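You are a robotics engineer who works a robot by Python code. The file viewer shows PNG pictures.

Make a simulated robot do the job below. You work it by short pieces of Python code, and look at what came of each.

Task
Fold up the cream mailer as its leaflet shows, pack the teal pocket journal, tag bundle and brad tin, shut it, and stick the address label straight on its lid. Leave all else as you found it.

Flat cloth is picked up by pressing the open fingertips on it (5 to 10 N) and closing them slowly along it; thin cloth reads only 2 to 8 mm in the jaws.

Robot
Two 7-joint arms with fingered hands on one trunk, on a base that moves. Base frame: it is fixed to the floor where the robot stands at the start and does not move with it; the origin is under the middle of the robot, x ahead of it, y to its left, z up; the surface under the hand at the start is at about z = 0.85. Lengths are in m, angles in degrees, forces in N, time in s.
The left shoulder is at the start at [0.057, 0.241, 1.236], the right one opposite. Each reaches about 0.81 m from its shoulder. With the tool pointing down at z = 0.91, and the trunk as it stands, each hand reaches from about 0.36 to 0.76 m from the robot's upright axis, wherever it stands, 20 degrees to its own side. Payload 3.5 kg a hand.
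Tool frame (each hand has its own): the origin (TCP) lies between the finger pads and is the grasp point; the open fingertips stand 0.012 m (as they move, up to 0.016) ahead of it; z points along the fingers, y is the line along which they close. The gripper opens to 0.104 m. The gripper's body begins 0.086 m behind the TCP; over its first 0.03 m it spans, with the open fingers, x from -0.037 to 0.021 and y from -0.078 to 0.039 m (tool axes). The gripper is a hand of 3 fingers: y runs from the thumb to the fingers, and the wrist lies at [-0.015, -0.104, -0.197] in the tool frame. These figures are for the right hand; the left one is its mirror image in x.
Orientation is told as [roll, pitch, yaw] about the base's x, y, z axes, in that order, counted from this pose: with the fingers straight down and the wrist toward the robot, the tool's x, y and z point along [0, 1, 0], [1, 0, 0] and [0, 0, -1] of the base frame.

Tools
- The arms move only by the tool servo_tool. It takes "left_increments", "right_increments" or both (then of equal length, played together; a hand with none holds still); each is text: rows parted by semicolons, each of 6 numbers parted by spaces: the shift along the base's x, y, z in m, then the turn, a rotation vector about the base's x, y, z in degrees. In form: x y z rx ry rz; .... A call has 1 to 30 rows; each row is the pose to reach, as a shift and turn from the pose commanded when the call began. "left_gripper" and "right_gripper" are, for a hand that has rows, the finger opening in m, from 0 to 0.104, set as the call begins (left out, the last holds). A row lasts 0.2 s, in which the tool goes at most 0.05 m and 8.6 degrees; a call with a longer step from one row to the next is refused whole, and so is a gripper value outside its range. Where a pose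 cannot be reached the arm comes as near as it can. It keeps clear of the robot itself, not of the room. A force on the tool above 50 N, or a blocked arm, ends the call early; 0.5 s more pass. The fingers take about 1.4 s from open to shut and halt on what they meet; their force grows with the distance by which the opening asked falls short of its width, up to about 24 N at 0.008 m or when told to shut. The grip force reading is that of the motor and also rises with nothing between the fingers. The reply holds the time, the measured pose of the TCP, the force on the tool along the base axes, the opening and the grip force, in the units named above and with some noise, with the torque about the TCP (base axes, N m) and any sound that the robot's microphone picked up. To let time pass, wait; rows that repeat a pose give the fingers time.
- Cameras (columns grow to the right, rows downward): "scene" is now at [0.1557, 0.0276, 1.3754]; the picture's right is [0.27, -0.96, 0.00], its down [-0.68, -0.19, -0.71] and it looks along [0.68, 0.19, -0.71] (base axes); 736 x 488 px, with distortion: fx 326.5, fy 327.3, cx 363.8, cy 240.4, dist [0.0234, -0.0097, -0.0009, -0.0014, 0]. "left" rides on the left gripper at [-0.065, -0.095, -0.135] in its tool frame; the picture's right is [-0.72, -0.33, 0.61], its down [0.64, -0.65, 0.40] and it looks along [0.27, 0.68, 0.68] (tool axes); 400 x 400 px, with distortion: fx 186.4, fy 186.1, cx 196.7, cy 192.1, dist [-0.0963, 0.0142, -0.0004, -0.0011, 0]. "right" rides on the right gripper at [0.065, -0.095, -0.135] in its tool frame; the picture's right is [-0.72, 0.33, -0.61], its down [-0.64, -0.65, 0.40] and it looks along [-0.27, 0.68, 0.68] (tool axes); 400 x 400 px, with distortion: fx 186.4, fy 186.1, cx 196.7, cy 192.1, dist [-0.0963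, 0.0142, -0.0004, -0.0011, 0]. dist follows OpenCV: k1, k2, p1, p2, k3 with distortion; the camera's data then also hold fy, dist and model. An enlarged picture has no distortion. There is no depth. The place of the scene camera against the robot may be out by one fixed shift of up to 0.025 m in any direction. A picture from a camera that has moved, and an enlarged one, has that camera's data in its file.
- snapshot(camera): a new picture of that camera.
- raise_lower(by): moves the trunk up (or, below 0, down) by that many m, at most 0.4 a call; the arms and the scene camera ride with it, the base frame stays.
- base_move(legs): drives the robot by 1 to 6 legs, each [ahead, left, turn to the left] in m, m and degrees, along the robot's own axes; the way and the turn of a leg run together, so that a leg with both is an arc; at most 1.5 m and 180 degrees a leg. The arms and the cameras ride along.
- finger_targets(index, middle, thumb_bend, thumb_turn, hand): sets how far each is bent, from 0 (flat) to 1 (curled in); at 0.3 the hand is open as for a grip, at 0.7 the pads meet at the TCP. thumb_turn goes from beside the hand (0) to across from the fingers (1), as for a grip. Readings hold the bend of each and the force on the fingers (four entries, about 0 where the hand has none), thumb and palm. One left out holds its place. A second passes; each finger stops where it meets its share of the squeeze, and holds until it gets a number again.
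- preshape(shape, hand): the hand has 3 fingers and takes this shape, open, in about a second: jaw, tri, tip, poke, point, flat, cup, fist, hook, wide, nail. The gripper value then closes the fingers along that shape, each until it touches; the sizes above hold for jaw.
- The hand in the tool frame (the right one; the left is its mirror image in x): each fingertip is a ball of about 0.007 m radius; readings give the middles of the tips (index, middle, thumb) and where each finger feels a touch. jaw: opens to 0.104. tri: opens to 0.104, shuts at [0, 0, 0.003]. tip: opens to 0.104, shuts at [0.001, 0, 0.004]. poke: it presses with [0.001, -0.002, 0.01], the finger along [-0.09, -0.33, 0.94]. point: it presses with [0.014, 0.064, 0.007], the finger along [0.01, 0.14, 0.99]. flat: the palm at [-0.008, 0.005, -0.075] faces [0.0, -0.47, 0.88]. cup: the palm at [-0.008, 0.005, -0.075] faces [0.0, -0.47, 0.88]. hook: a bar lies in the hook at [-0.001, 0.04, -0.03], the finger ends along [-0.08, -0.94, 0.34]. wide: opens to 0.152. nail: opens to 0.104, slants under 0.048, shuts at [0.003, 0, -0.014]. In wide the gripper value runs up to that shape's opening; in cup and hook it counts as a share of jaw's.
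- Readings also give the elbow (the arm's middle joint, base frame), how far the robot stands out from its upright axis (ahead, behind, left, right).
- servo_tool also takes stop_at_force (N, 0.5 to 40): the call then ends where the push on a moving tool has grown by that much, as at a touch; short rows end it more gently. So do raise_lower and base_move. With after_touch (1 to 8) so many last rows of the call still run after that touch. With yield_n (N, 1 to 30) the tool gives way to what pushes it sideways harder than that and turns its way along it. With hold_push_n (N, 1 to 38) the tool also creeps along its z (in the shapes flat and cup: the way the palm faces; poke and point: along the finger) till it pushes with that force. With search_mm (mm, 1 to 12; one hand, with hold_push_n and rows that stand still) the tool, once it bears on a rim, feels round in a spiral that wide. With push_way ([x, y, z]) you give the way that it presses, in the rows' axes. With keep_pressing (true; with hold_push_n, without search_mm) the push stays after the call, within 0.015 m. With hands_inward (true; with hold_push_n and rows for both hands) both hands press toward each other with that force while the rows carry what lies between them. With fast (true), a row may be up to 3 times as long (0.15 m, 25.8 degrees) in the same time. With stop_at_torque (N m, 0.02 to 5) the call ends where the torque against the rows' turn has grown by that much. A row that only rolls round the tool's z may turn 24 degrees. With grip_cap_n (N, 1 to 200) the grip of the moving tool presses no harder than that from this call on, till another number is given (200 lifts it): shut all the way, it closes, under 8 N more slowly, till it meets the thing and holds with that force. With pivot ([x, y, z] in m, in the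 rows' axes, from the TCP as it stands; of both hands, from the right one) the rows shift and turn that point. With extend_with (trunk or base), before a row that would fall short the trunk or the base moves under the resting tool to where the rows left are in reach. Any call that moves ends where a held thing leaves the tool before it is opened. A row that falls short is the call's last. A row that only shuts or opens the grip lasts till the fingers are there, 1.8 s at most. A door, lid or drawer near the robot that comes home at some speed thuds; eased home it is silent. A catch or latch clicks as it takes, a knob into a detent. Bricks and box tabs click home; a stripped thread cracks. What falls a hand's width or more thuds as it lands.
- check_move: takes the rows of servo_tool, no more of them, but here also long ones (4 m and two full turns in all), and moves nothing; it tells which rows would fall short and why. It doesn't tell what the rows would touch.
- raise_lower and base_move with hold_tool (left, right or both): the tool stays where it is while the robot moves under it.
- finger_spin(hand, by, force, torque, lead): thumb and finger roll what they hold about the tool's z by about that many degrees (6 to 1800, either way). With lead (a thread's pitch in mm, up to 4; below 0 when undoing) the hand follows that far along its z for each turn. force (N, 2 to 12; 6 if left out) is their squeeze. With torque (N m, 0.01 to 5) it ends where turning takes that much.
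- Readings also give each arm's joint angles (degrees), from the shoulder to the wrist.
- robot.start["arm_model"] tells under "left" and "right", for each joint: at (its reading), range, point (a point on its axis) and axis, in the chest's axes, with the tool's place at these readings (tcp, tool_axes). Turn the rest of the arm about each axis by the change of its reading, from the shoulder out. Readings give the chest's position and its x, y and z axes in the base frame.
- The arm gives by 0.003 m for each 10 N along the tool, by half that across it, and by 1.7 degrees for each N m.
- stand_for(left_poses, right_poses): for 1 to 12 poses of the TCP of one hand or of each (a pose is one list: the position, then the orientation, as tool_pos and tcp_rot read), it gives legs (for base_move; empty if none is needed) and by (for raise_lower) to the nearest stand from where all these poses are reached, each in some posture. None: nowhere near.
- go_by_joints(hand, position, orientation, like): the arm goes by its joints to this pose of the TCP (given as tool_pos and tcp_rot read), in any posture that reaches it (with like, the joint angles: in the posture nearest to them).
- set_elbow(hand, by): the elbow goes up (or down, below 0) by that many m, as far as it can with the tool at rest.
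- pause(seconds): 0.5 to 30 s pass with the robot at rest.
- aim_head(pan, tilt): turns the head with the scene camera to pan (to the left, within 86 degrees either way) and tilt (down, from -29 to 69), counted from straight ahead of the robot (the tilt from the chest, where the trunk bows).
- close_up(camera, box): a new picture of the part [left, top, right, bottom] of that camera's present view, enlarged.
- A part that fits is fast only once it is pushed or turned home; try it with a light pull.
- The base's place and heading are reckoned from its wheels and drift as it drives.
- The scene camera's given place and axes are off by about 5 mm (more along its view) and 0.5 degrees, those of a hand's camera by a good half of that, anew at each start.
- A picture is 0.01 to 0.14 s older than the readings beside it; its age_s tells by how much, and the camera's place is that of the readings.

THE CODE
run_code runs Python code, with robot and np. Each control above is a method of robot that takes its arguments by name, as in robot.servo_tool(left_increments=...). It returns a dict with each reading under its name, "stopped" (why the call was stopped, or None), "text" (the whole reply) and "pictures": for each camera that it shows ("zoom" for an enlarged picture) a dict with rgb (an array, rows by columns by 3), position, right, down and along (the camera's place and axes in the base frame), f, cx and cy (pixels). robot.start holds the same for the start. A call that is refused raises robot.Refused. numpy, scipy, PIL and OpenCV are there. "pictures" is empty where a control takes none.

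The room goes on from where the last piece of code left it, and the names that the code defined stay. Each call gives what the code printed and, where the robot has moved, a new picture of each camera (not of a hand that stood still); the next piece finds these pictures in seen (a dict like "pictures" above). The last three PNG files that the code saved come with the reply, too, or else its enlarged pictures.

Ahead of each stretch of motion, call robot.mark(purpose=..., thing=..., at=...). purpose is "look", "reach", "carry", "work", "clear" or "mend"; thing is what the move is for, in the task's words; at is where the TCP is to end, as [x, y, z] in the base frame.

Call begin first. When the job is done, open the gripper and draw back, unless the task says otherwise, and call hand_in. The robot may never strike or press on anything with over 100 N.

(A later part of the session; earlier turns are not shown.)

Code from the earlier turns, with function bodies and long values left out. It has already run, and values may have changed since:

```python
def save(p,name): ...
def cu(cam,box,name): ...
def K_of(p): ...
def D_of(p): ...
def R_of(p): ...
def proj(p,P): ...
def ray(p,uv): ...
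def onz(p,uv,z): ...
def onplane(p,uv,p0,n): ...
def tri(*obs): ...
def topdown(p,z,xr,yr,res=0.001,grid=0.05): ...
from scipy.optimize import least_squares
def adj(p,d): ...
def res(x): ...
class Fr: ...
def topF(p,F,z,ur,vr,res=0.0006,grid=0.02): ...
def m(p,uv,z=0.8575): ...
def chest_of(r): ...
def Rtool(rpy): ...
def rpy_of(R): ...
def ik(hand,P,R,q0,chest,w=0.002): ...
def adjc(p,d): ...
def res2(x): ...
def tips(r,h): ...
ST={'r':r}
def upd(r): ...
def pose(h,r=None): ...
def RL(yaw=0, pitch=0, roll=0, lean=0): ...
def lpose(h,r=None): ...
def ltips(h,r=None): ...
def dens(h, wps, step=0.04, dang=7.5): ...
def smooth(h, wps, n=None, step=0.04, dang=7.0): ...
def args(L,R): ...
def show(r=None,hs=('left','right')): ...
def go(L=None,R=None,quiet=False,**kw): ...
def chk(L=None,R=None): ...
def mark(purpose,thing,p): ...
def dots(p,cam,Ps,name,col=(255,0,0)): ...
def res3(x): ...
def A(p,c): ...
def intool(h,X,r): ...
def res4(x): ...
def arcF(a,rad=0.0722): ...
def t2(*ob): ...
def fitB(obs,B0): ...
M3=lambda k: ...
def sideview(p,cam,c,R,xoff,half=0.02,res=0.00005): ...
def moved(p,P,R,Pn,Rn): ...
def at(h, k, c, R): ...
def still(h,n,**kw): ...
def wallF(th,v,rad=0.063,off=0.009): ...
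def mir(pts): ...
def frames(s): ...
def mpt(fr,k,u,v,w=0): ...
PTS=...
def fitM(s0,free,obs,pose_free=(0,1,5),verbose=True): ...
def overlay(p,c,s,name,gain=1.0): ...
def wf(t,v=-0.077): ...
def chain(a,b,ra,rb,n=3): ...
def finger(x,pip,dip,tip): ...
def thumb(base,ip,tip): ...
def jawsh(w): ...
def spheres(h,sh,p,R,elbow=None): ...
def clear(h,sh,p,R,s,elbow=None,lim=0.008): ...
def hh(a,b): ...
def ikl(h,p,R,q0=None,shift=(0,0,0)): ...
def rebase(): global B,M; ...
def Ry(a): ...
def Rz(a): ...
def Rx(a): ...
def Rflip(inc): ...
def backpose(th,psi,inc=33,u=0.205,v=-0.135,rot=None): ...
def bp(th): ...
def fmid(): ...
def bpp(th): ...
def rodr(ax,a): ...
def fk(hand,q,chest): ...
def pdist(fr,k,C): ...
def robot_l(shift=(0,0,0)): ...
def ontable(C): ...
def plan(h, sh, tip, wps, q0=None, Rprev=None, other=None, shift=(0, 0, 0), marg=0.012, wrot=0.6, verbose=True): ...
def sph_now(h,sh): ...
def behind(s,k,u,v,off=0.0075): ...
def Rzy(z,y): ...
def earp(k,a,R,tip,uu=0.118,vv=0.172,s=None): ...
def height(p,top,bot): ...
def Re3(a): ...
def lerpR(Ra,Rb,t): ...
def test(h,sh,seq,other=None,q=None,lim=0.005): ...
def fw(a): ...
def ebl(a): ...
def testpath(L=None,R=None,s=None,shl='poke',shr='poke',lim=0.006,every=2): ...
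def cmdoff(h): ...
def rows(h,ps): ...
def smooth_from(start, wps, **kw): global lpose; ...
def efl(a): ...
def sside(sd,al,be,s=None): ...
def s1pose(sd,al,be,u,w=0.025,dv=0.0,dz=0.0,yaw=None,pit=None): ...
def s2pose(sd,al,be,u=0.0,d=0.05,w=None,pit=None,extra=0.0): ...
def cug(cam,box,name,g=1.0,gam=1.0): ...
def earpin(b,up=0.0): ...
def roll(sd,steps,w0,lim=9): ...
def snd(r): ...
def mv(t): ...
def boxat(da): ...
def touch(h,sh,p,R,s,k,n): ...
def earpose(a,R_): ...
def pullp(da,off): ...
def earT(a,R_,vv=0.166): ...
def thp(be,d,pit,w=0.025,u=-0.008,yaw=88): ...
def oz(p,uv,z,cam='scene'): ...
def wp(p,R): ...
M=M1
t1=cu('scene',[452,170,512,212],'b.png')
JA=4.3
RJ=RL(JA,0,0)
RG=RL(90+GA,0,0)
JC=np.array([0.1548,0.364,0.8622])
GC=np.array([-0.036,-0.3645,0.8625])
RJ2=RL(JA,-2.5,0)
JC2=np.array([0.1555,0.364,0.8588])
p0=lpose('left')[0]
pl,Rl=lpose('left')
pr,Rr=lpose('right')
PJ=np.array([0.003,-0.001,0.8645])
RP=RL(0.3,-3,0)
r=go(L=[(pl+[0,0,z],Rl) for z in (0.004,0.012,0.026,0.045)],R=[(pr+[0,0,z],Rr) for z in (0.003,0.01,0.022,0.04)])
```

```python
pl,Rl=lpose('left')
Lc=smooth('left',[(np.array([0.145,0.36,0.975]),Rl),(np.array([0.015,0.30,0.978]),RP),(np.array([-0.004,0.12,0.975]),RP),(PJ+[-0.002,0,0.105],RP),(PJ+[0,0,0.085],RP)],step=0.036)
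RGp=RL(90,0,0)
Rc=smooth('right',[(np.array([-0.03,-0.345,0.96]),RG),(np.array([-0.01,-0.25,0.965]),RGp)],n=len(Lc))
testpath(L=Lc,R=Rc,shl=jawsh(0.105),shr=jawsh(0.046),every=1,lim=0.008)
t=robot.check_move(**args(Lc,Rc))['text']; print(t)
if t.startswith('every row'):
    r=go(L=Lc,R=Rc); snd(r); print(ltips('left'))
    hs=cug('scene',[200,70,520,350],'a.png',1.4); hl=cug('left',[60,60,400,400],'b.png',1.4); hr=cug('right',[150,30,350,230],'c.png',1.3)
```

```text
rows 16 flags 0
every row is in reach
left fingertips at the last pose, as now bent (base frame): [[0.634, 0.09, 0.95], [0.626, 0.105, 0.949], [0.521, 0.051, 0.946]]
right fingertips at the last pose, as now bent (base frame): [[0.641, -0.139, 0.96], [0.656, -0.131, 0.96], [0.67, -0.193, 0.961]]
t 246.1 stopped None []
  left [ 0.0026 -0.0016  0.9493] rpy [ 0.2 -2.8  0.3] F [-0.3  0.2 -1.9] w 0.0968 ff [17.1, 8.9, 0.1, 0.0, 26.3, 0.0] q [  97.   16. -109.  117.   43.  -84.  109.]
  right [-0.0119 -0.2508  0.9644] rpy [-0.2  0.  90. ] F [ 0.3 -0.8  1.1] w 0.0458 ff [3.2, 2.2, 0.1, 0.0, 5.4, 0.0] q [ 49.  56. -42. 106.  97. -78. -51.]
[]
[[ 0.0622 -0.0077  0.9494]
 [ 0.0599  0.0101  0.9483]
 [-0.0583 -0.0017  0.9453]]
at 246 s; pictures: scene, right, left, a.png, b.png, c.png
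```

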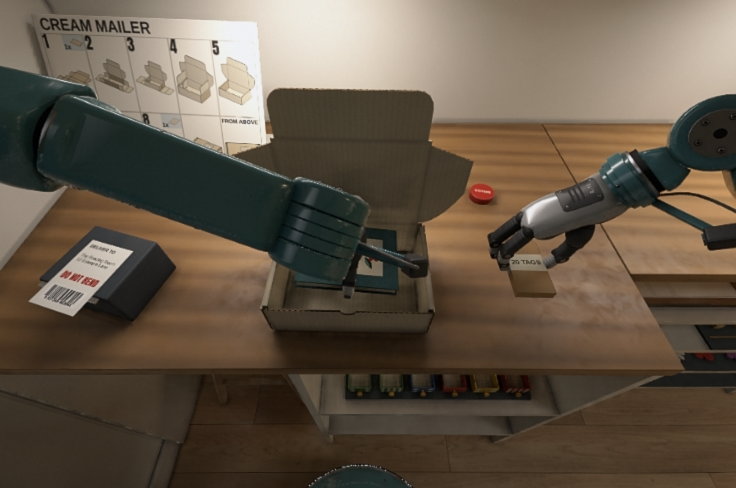

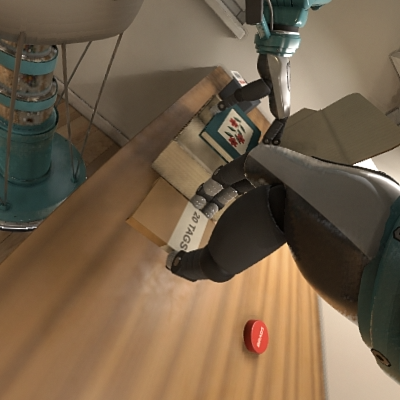

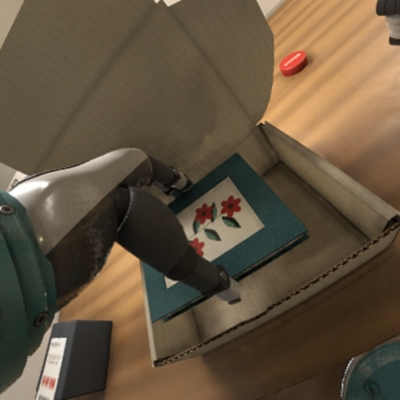

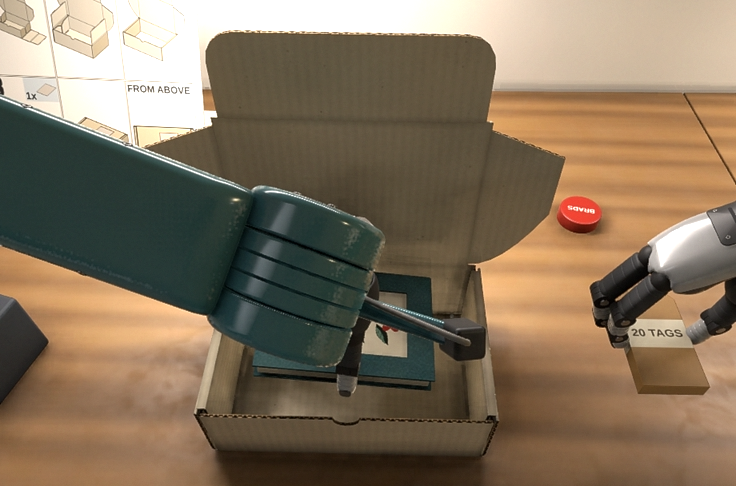

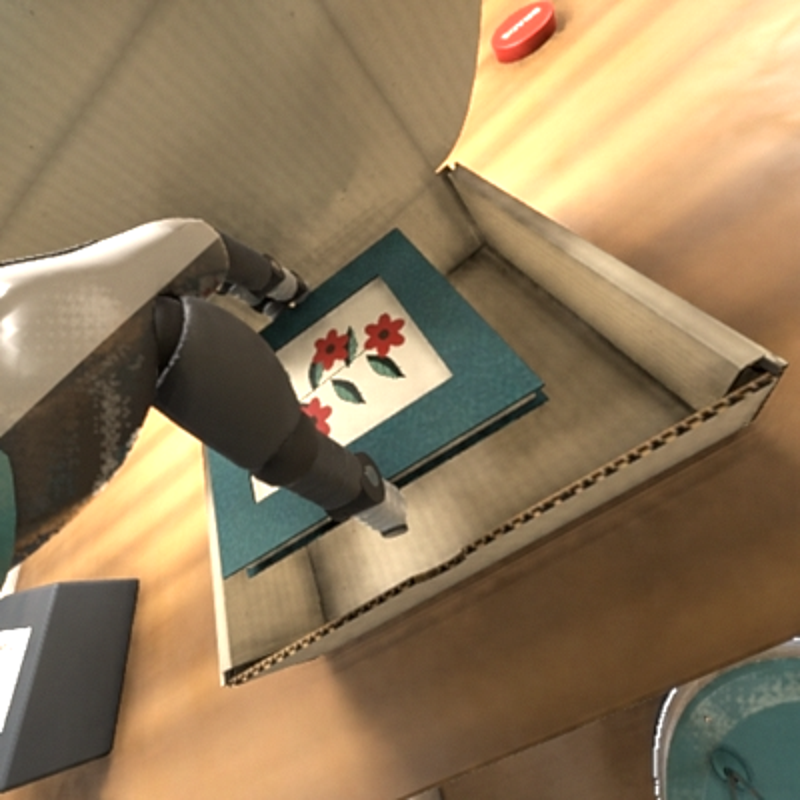

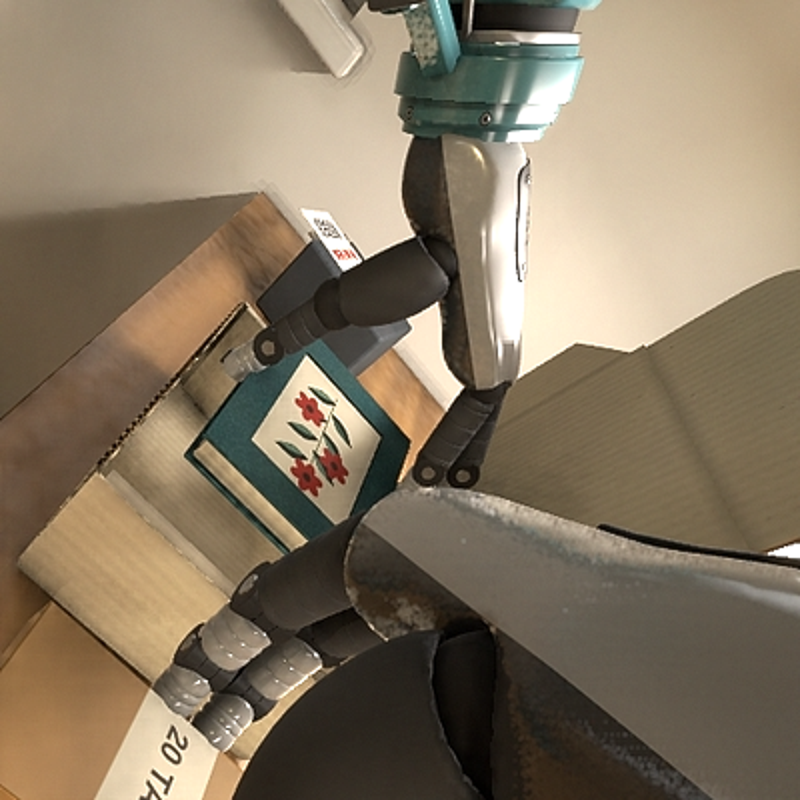

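```python
P=np.array([0.002,-0.001,0.0])
r=go(L=[(P+[0,0,z],RP) for z in (0.935,0.915,0.895,0.878,0.870)])
if abs(r['left_wrist_force'][2]+2)<2:
    r=go(L=[(P+[0,0,z],RP) for z in (0.866,0.863,0.860)],stop_at_force=3.5)
print(ltips('left')); hl=cug('left',[60,60,400,400],'b.png',1.6)
```

```text
t 247.6 stopped None []
  left [ 0.0013 -0.0014  0.8706] rpy [-0.1 -3.1  0.3] F [-0.3 -0.2  0.4] w 0.0981 ff [16.3, 9.0, 0.1, 0.1, 24.8, 0.1] q [  87.   14. -115.  110.   31.  -79.  112.]
[[ 0.0595 -0.0066  0.871 ]
 [ 0.0586  0.0103  0.8699]
 [-0.0596 -0.0015  0.8663]]
at 248 s; pictures: scene, left, b.png
```

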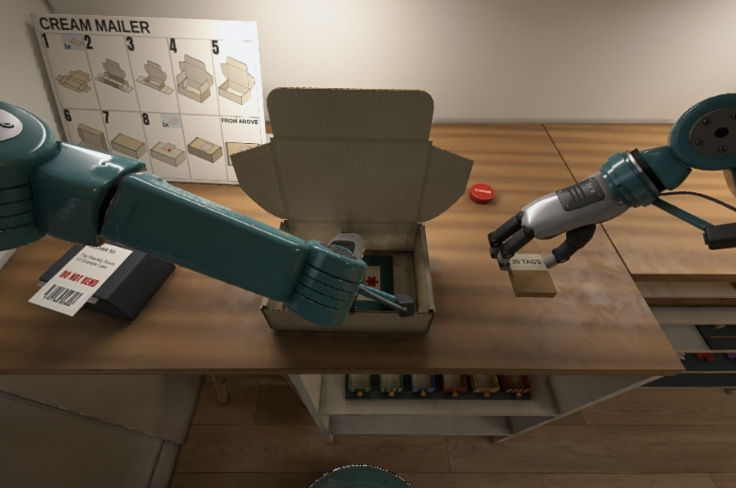

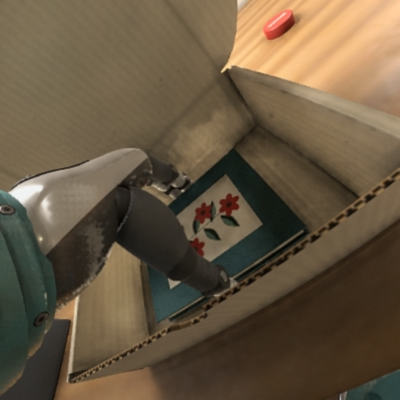

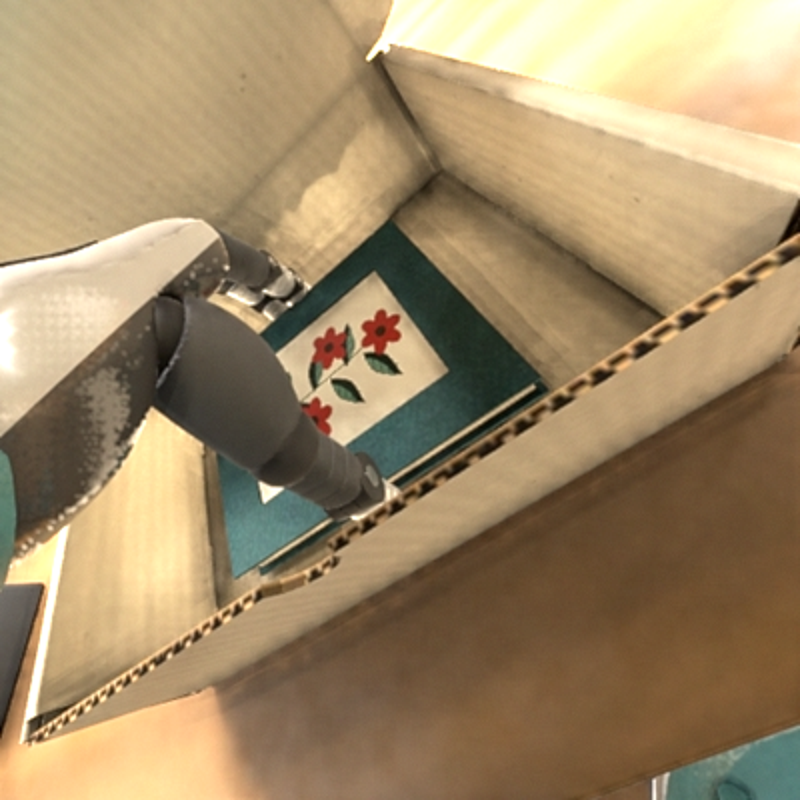

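```python
r=go(L=[(P+[0,0,z],RP) for z in (0.8675,0.8645)],stop_at_force=3)
mark('clear','teal pocket journal',P+[0,0,0.96])
r=still('left',1,left_gripper=0.109); print(ltips('left')); snd(r)
hl=cug('left',[60,60,400,400],'b.png',1.6)
```

```text
t 248.7 stopped stopped in row 2 (left hand): the force on the tool changed by as much as was asked; the commanded pose now lies on the row's line, as far along as the tool got []
  left [ 0.0021 -0.0014  0.8681] rpy [-0.1 -2.9  0.2] F [0.2 0.3 0.7] w 0.0984 ff [16.7, 9.2, 0.0, 0.0, 25.9, 0.1] q [  87.   14. -116.  110.   31.  -78.  112.]
t 249.8 stopped None []
  left [ 0.0024 -0.0015  0.868 ] rpy [-0.1 -3.1  0.1] F [-0.2 -0.9 -0.4] w 0.111 ff [0.0, 0.0, 0.0, 0.1, 0.0, 0.0] q [  87.   14. -116.  110.   31.  -79.  113.]
[[ 0.0644 -0.0075  0.871 ]
 [ 0.0639  0.0099  0.8693]
 [-0.0631 -0.0015  0.8663]]
[]
at 250 s; pictures: scene, left, b.png
```

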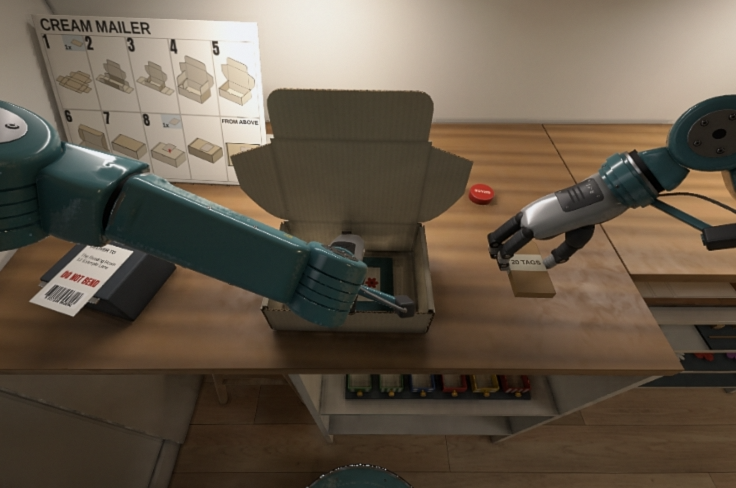

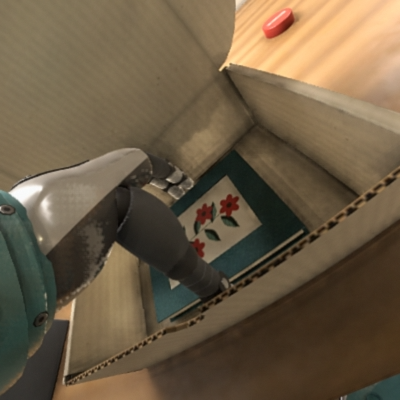

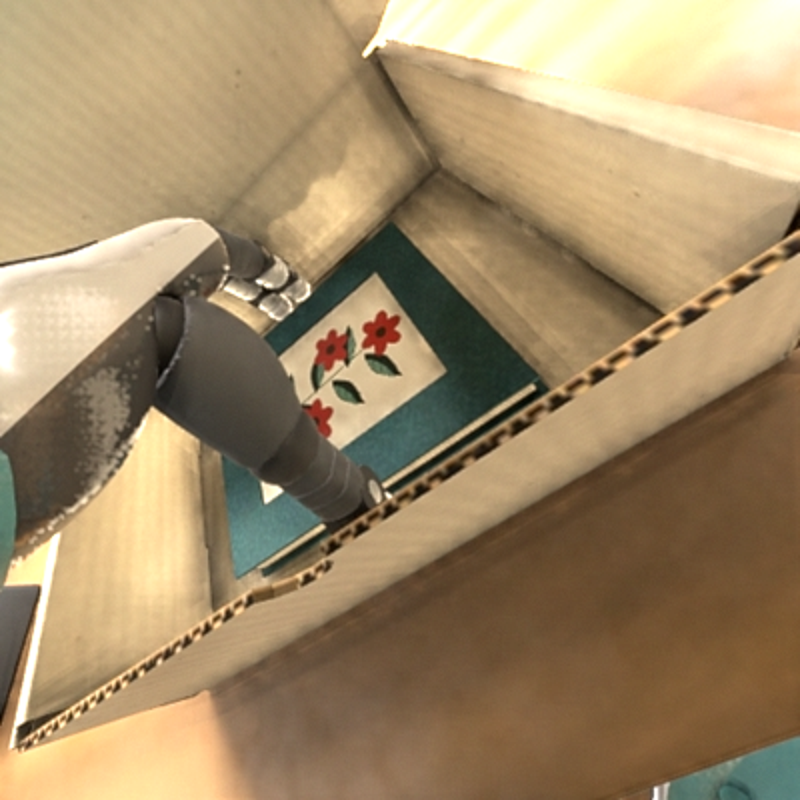

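```python
pl,Rl=lpose('left')
La=smooth('left',[(pl+[0,0,0.095],Rl),(np.array([-0.012,0.13,0.99]),RL(-25,-8,0)),(np.array([-0.005,0.23,1.02]),RL(-70,-20,0))])
PG=np.array([0.005,-0.037,0.882]); RGp=RL(90,0,0)
pr,Rr=lpose('right'); Rb=smooth('right',[(PG+[0,-0.012,0.085],RGp),(PG+[0,0,0.045],RGp),(PG+[0,0,0.007],RGp)])
k=len(La)-len(Rb)+2; Rc=[(pr,Rr)]*k+Rb
testpath(L=La[2:],R=Rc[2:],shl=jawsh(0.109),shr=jawsh(0.046),every=1,lim=0.008)
t=robot.check_move(**args(La,Rc))['text']; print(len(La),len(Rc),t)
```

```text
rows 14 flags 0
14 16 every row is in reach
left fingertips at the last pose, as now bent (base frame): [[0.519, 0.24, 1.041], [0.533, 0.251, 1.04], [0.444, 0.333, 0.999]]
right fingertips at the last pose, as now bent (base frame): [[0.577, 0.066, 0.885], [0.593, 0.073, 0.885], [0.606, 0.012, 0.886]]
at 250 s; pictures: scene
```

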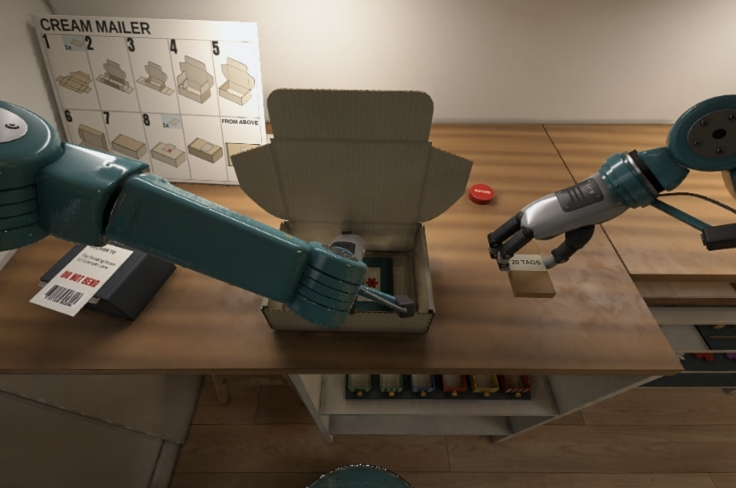

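```python
mark('carry','tag bundle',PG)
r=go(L=La,R=Rc); snd(r)
r=go(R=[(PG+[0,0,z],RGp) for z in (0.003,-0.001,-0.004)],stop_at_force=2.5); print(ltips('right'))
hs=cug('scene',[200,70,520,350],'a.png',1.5); hr=cug('right',[60,100,300,340],'c.png',1.8)
```

```text
t 253.5 stopped None []
  left [-0.0051  0.2323  1.0197] rpy [  0.1 -20.  -69.9] F [ 0.9 -0.4  0. ] w 0.1119 ff [0.0, 0.0, 0.0, 0.0, 0.1, 0.0] q [ 105.   76. -112.  107.  143.  -41.  -72.]
  right [ 0.0065 -0.0369  0.8891] rpy [-0.   0.1 90.2] F [-0.  -0.3  0.3] w 0.0457 ff [3.6, 2.0, 0.0, 0.0, 5.5, 0.0] q [ 53.  23. -58.  93.  72. -70. -36.]
[]
t 254.7 stopped stopped in row 3 (right hand): the force on the tool changed by as much as was asked; the commanded pose now lies on the row's line, as far along as the tool got []
  right [ 0.0041 -0.0365  0.8828] rpy [-0.1  0.1 90.2] F [0.5 0.7 1.2] w 0.0456 ff [2.9, 2.8, 0.0, 0.0, 5.9, 0.1] q [ 52.  23. -59.  93.  72. -70. -36.]
[[-0.0014 -0.007   0.8783]
 [ 0.0148 -0.0073  0.879 ]
 [ 0.0043 -0.0683  0.8802]]
at 255 s; pictures: scene, right, left, a.png, c.png
```

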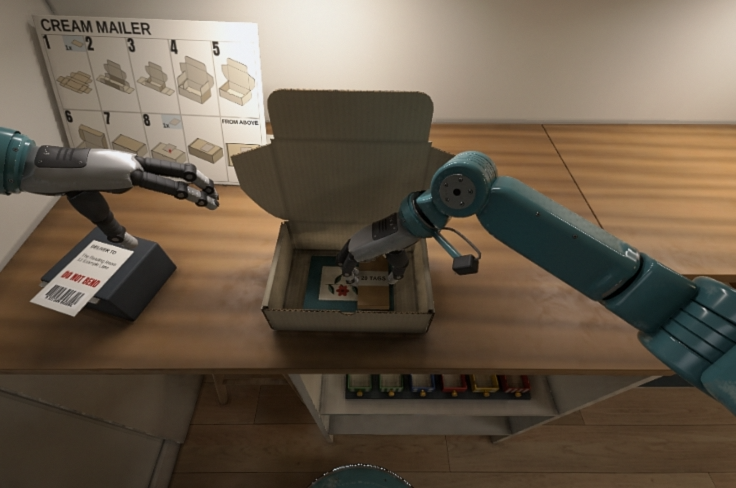

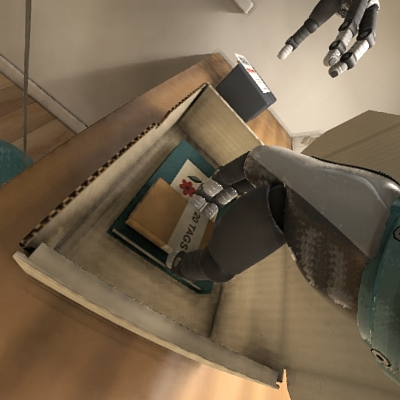

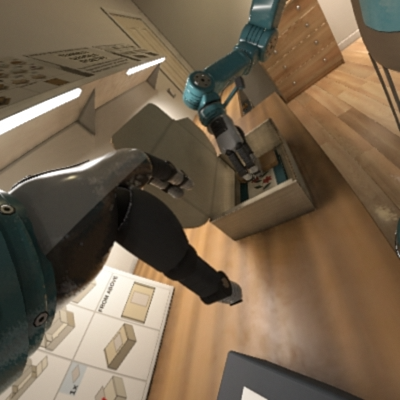

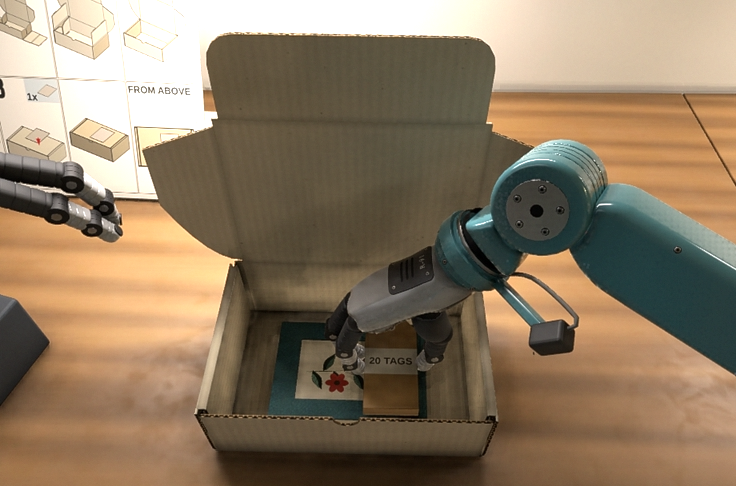

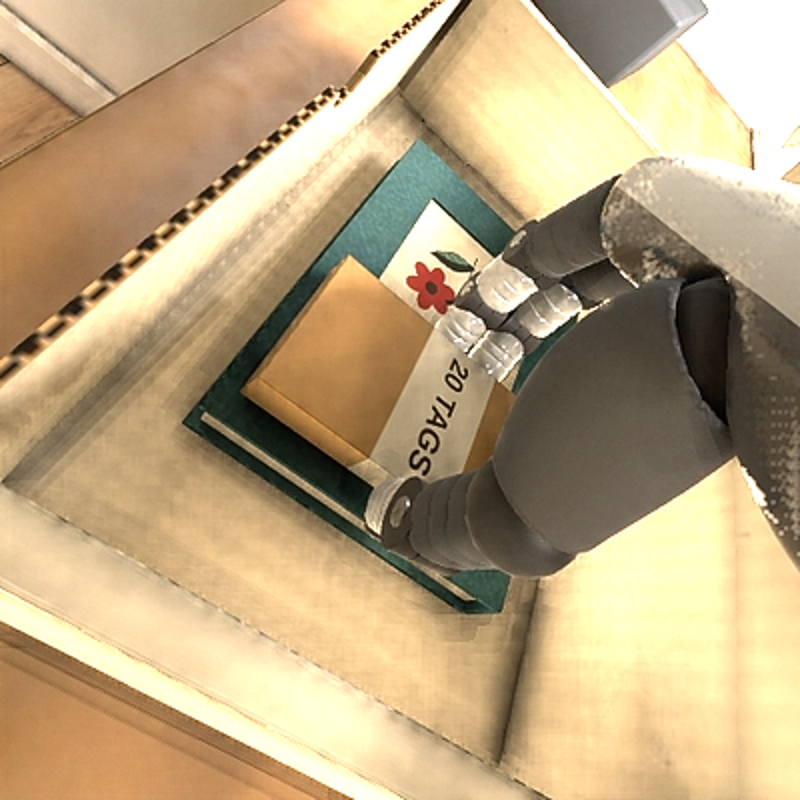

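```python
hl=seen['left']; print('tin by right cam',t2((t1,'scene',(368,250)),(robot.snapshot(camera='scene')['pictures']['scene'],'scene',(481,189))) if False else '')
t1=cu('scene',[452,170,512,212],'b.png')
pr,Rr=lpose('right'); TC=np.array([0.232,-0.268,0.8635])
for yw in (30,45,60): test('right',jawsh(0.066),[((TC,RL(yw,0,0)),M)],lim=0.03)
RT=RL(40,0,0)
Ra=[(pr+[0,0,0.002],Rr)]+smooth('right',[(pr+[0,0,0.085],Rr),(np.array([0.005,-0.2,0.97]),RL(80,0,0)),(np.array([0.13,-0.275,0.955]),RL(55,0,0)),(TC+[-0.005,0,0.07],RT),(TC+[0,0,0.03],RT)])
testpath(R=Ra[2:],shl=jawsh(0.11),shr=jawsh(0.066),every=1,lim=0.012)
print(len(Ra),robot.check_move(**args(None,Ra))['text'])
```

```text
tin by right cam 
[ 0.232 -0.268  0.864] [ 63  26 -50  47  66 -51 -22] 0 {'table': (2, 11)} hand  obst (437, (2, 47))
[ 0.232 -0.268  0.864] [ 69  20 -47  28  79 -56 -53] 0 {'table': (2, 11)} hand  obst (428, (2, 47))
[ 0.232 -0.268  0.864] [ 75  15 -47  11  87 -62 -78] 9 {'table': (2, 11)} hand  obst (422, (2, 47))
6 {'R': {'dustR': (10, 2)}}
rows 13 flags 1
15 every row is in reach
right fingertips at the last pose, as now bent (base frame): [[0.899, -0.061, 0.89], [0.914, -0.069, 0.89], [0.875, -0.117, 0.89]]
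at 255 s; pictures: scene, b.png
```

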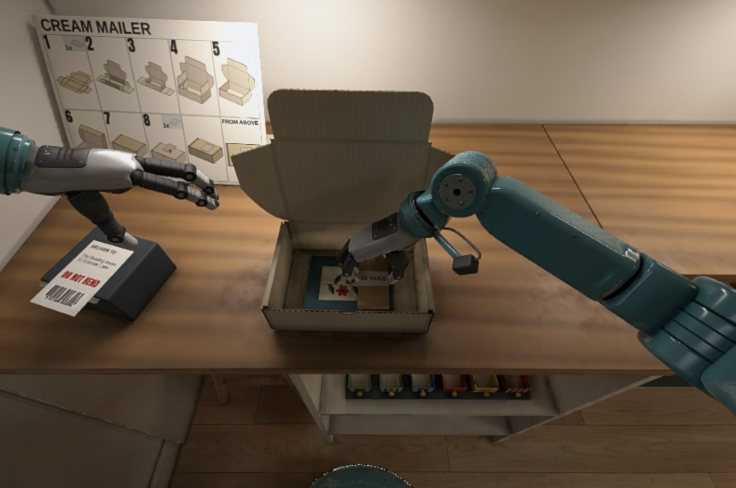

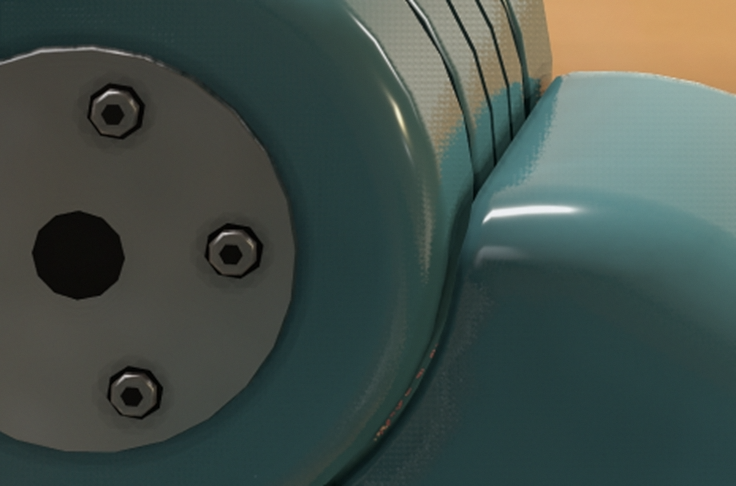

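```python
RT=RL(32,0,0)
Ra=[(pr+[0,0,0.002],Rr)]+smooth('right',[(pr+[0,0,0.09],Rr),(np.array([0.0,-0.225,0.97]),RL(75,0,0)),(np.array([0.13,-0.29,0.95]),RL(48,0,0)),(TC+[-0.005,0,0.065],RT),(TC+[0,0,0.03],RT)])
testpath(R=Ra[2:],shl=jawsh(0.11),shr=jawsh(0.066),every=1,lim=0.015)
mark('reach','brad tin',TC)
r=go(R=Ra,right_gripper=0.066); snd(r)
hs=cug('scene',[200,70,520,350],'a.png',1.5); hr=cug('right',[100,140,260,300],'c.png',1.2)
```

```text
rows 14 flags 0
t 258.4 stopped None []
  right [ 0.2323 -0.269   0.8937] rpy [ 0.3 -0.1 31.9] F [-0.6  0.7  0.6] w 0.0633 ff [0.0, 0.1, 0.1, 0.0, 0.1, 0.1] q [ 63.  26. -44.  50.  63. -57. -23.]
[]
at 258 s; pictures: scene, right, a.png, c.png
```

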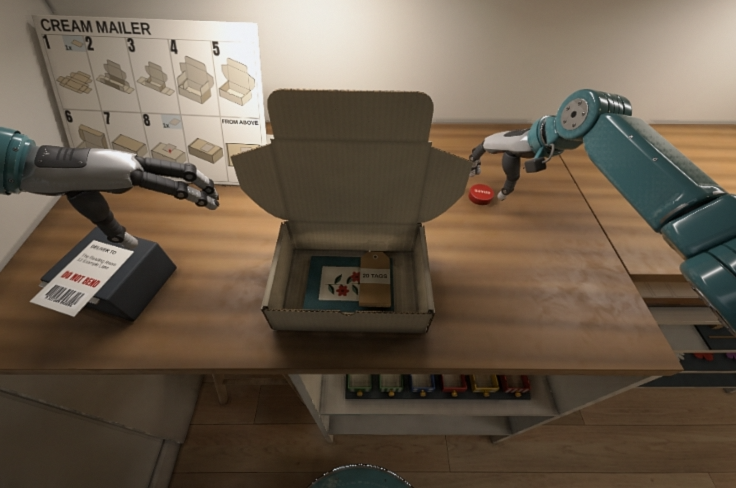

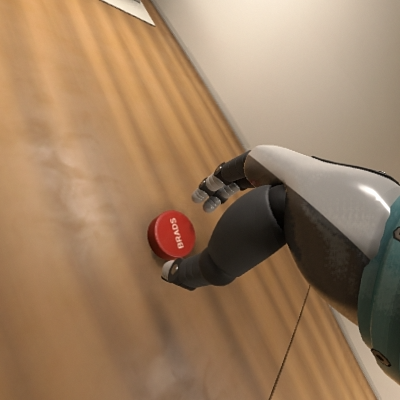

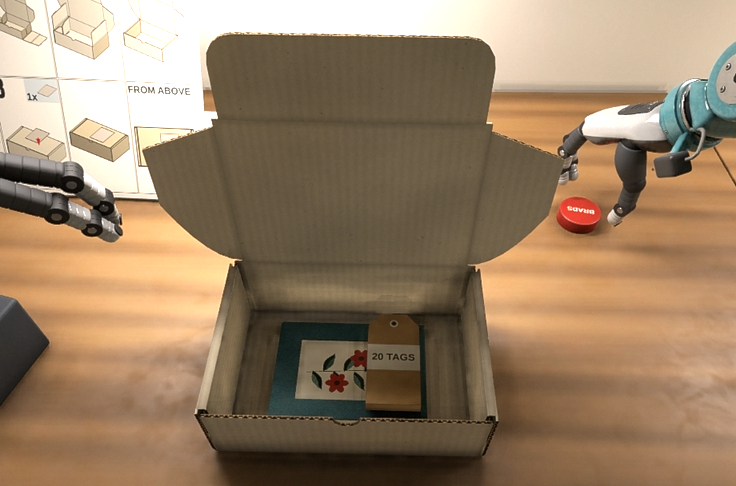

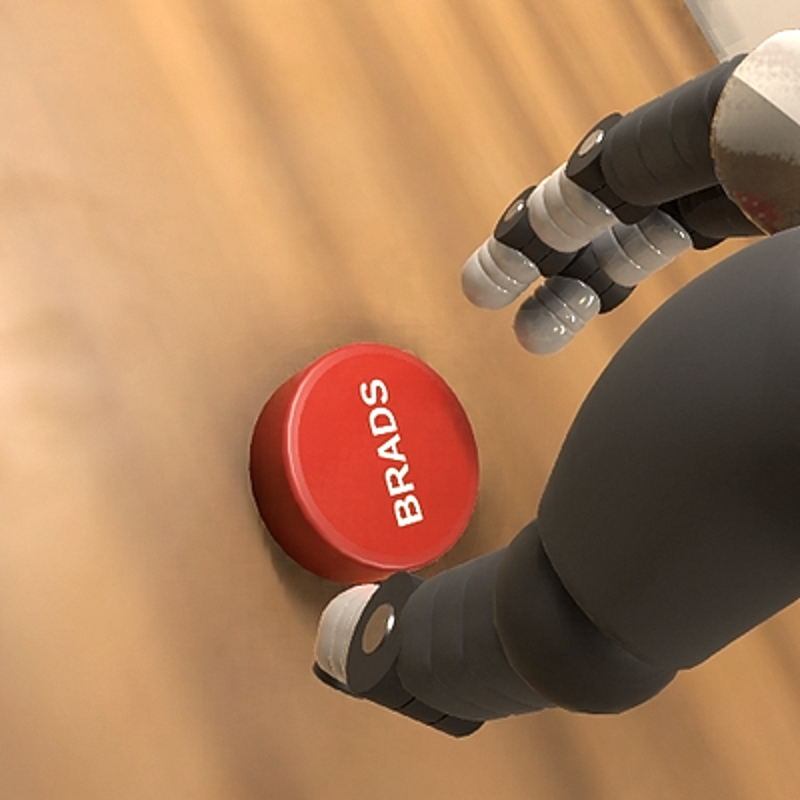

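```python
pts=np.array([oz(hr,np.array(uv)/2,0.867,'right') for uv in ((368,342),(480,470),(285,440),(400,570),(450,385),(310,520),(455,545))])
so=least_squares(lambda x:np.linalg.norm(pts[:,:2]-x[:2],axis=1)-x[2],[*pts[:,:2].mean(0),0.02]); print(so.x,np.round(so.fun*1000,1))
c=0.6*so.x[:2]+0.4*np.array([0.2325,-0.268]); 
if np.linalg.norm(so.x[:2]-[0.2325,-0.268])<0.008:
    TC=np.r_[c,0.8628]-RT@np.array([-0.0015,0,0]); print(TC)
    r=go(R=[(TC+[0,0,0.016],RT),(TC+[0,0,0.004],RT),(TC,RT)])
    r=still('right',1,right_gripper=0.04,grip_cap_n=12); print(ltips('right'))
```

```text
[ 0.2362 -0.2672  0.0249] [ 0.1 -0.1 -0.  -0.1 -0.  -0.   0.2]
[ 0.2339 -0.2663  0.8628]
t 259.4 stopped None []
  right [ 0.2335 -0.2651  0.8631] rpy [-0.3  0.  31.9] F [-0.1 -0.3  0.1] w 0.0633 ff [0.0, 0.3, 0.0, 0.0, 0.0, 0.0] q [ 62.  24. -44.  44.  63. -53. -27.]
t 260.5 stopped None []
  right [ 0.2335 -0.2652  0.8629] rpy [-0.3  0.1 31.9] F [-0.2  0.6  0.6] w 0.0441 ff [7.0, 3.2, 0.0, 0.1, 10.4, 0.0] q [ 62.  24. -44.  44.  63. -53. -27.]
[[ 0.2544 -0.2444  0.8589]
 [ 0.264  -0.2597  0.8586]
 [ 0.209  -0.28    0.8599]]
at 261 s; pictures: scene, right
```

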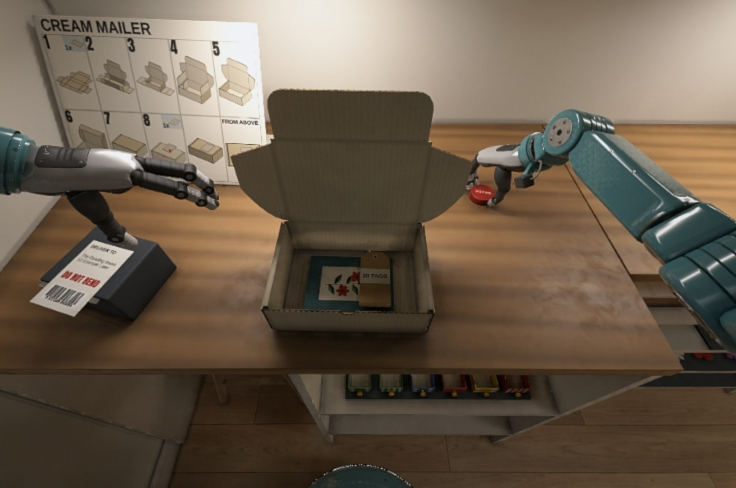

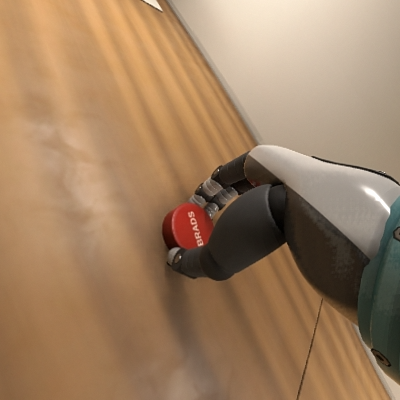

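```python
pr,Rr=lpose('right'); PT=np.array([0.002,0.036,0.882]); RTp=RL(66,0,0)
Ra=smooth('right',[(pr+[-0.005,-0.005,0.06],Rr),(np.array([0.12,-0.285,0.955]),RL(45,0,0)),(np.array([-0.01,-0.215,0.968]),RL(64,0,0)),(PT+[-0.008,-0.02,0.085],RTp),(PT+[0,0,0.04],RTp),(PT+[0,0,0.006],RTp)])
testpath(R=Ra[1:],shl=jawsh(0.11),shr=jawsh(0.046),every=1,lim=0.015)
t=robot.check_move(**args(None,Ra))['text']; print(len(Ra),t)
if t.startswith('every row'):
    mark('carry','brad tin',PT)
    r=go(R=Ra); snd(r)
    if not r['stopped']: r=go(R=[(PT+[0,0,z],RTp) for z in (0.002,-0.001,-0.004)],stop_at_force=2.5)
    hr=cug('right',[60,100,300,340],'c.png',1.8)
```

```text
rows 16 flags 0
17 every row is in reach
right fingertips at the last pose, as now bent (base frame): [[0.559, 0.136, 0.884], [0.576, 0.136, 0.884], [0.562, 0.078, 0.885]]
t 264.3 stopped None []
  right [0.0015 0.0345 0.8871] rpy [ 0.1 -0.1 65.9] F [-0.2 -0.2  0.3] w 0.0428 ff [5.3, 2.5, 0.1, 0.0, 7.6, 0.1] q [ 51.  14. -62.  97.  46. -68.   2.]
[]
t 265.5 stopped stopped in row 3 (right hand): the force on the tool changed by as much as was asked; the commanded pose now lies on the row's line, as far along as the tool got []
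  right [0.002  0.0373 0.8839] rpy [ 0.  -0.2 65.8] F [-0.5  0.9  0.9] w 0.043 ff [5.1, 2.7, 0.0, 0.0, 7.4, 0.0] q [ 51.  14. -63.  96.  46. -67.   1.]
at 266 s; pictures: scene, right, c.png
```

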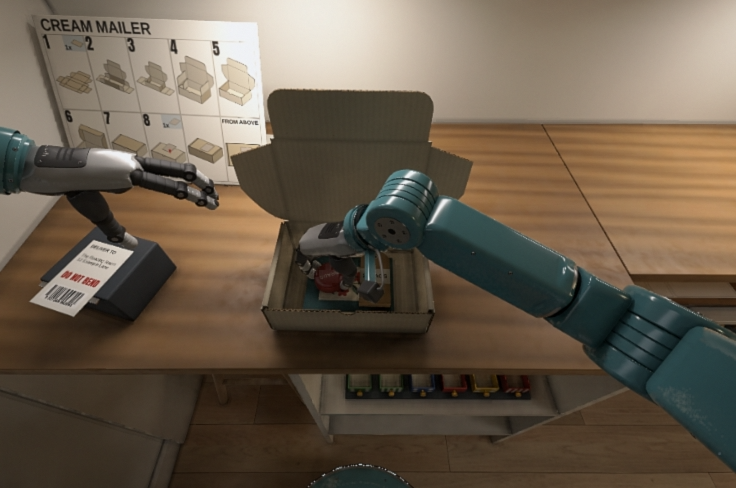

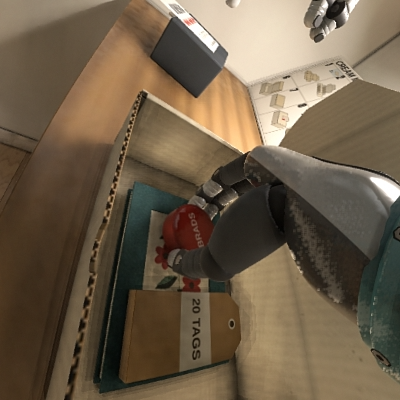

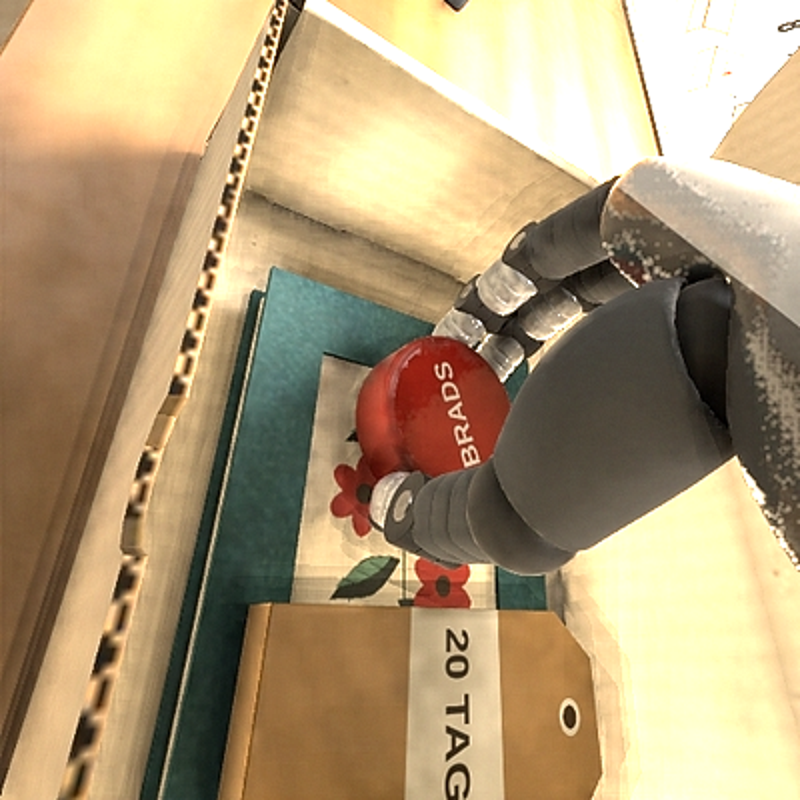

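```python
hs2=cug('scene',[200,70,520,350],'a.png',1.5)
hl=robot.snapshot(camera='left')['pictures']['left']; h3=cug('left',[100,80,260,240],'b.png',1.5)
M1=fitM(M,['lid','tuck','dustL','dustR'],[(hs2,'scene',{'lTL':(212,120),'lTR':(491,125),'Ld1':(142,150),'Rd1':(565,159),'tL':(234,34),'tR':(466,38)})],pose_free=())
overlay(h3,'left',M1,'c.png',1.5)
```

```text
pose [ 0.003 -0.001  0.852  0.     0.     0.3  ] {'lid': -3.0, 'tuck': -3.1, 'dustL': 0.1, 'dustR': 0.1} res [ 1. -0.  0.  1.  2.  0. -3.  0. -5. -1.  7. -0.]
at 266 s; pictures: a.png, b.png, c.png
```

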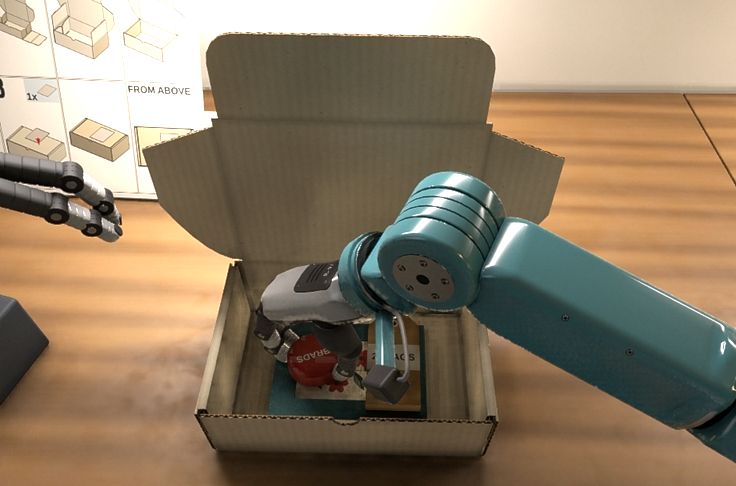

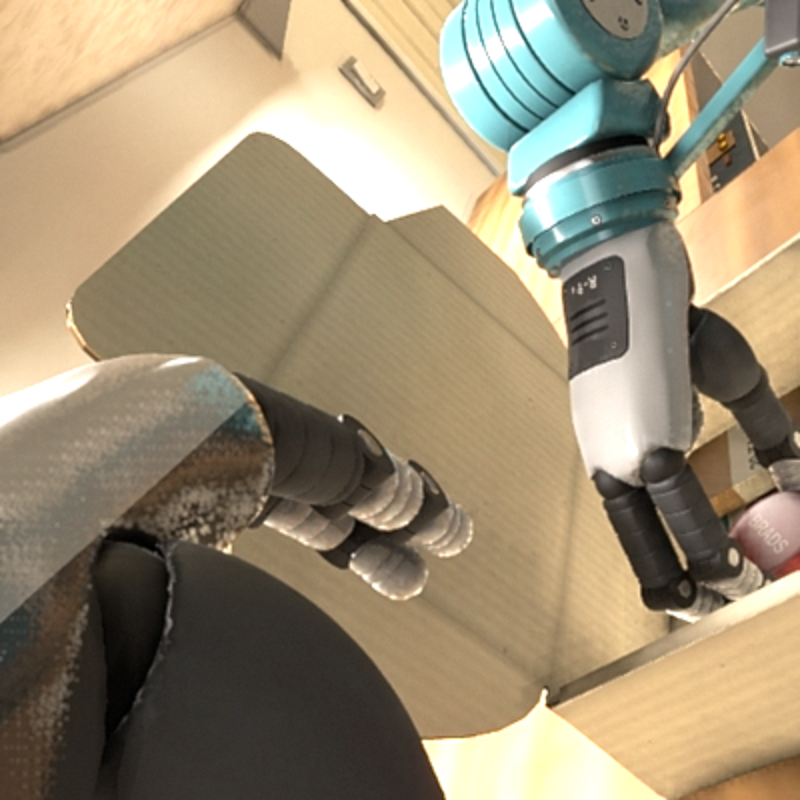

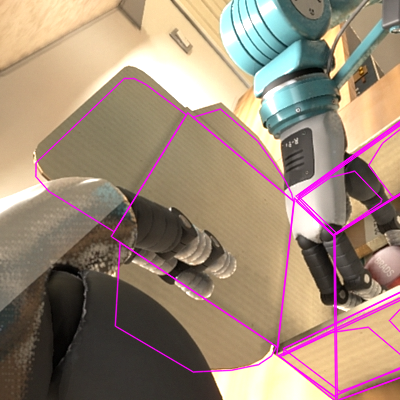

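```python
fr=frames(M1)
for k,a,b in (('lTR',(491,124),(374,215)),('Rd1',(565,159),(441,206))): print(k,t2((hs2,'scene',a),(h3,'left',np.array(b)/2)),mpt(fr,*PTS[k]))
h4=cug('left',[105,95,185,175],'b.png',1.3); h5=cug('scene',[370,80,480,170],'a.png',1.4)
```

```text
lTR (array([ 0.0994, -0.1092,  1.0799]), array([0.0004, 0.0004])) [ 0.1035 -0.1105  1.076 ]
Rd1 (array([ 0.0956, -0.174 ,  1.0512]), array([0.0002, 0.0002])) [ 0.1003 -0.1733  1.0472]
at 266 s; pictures: b.png, a.png
```

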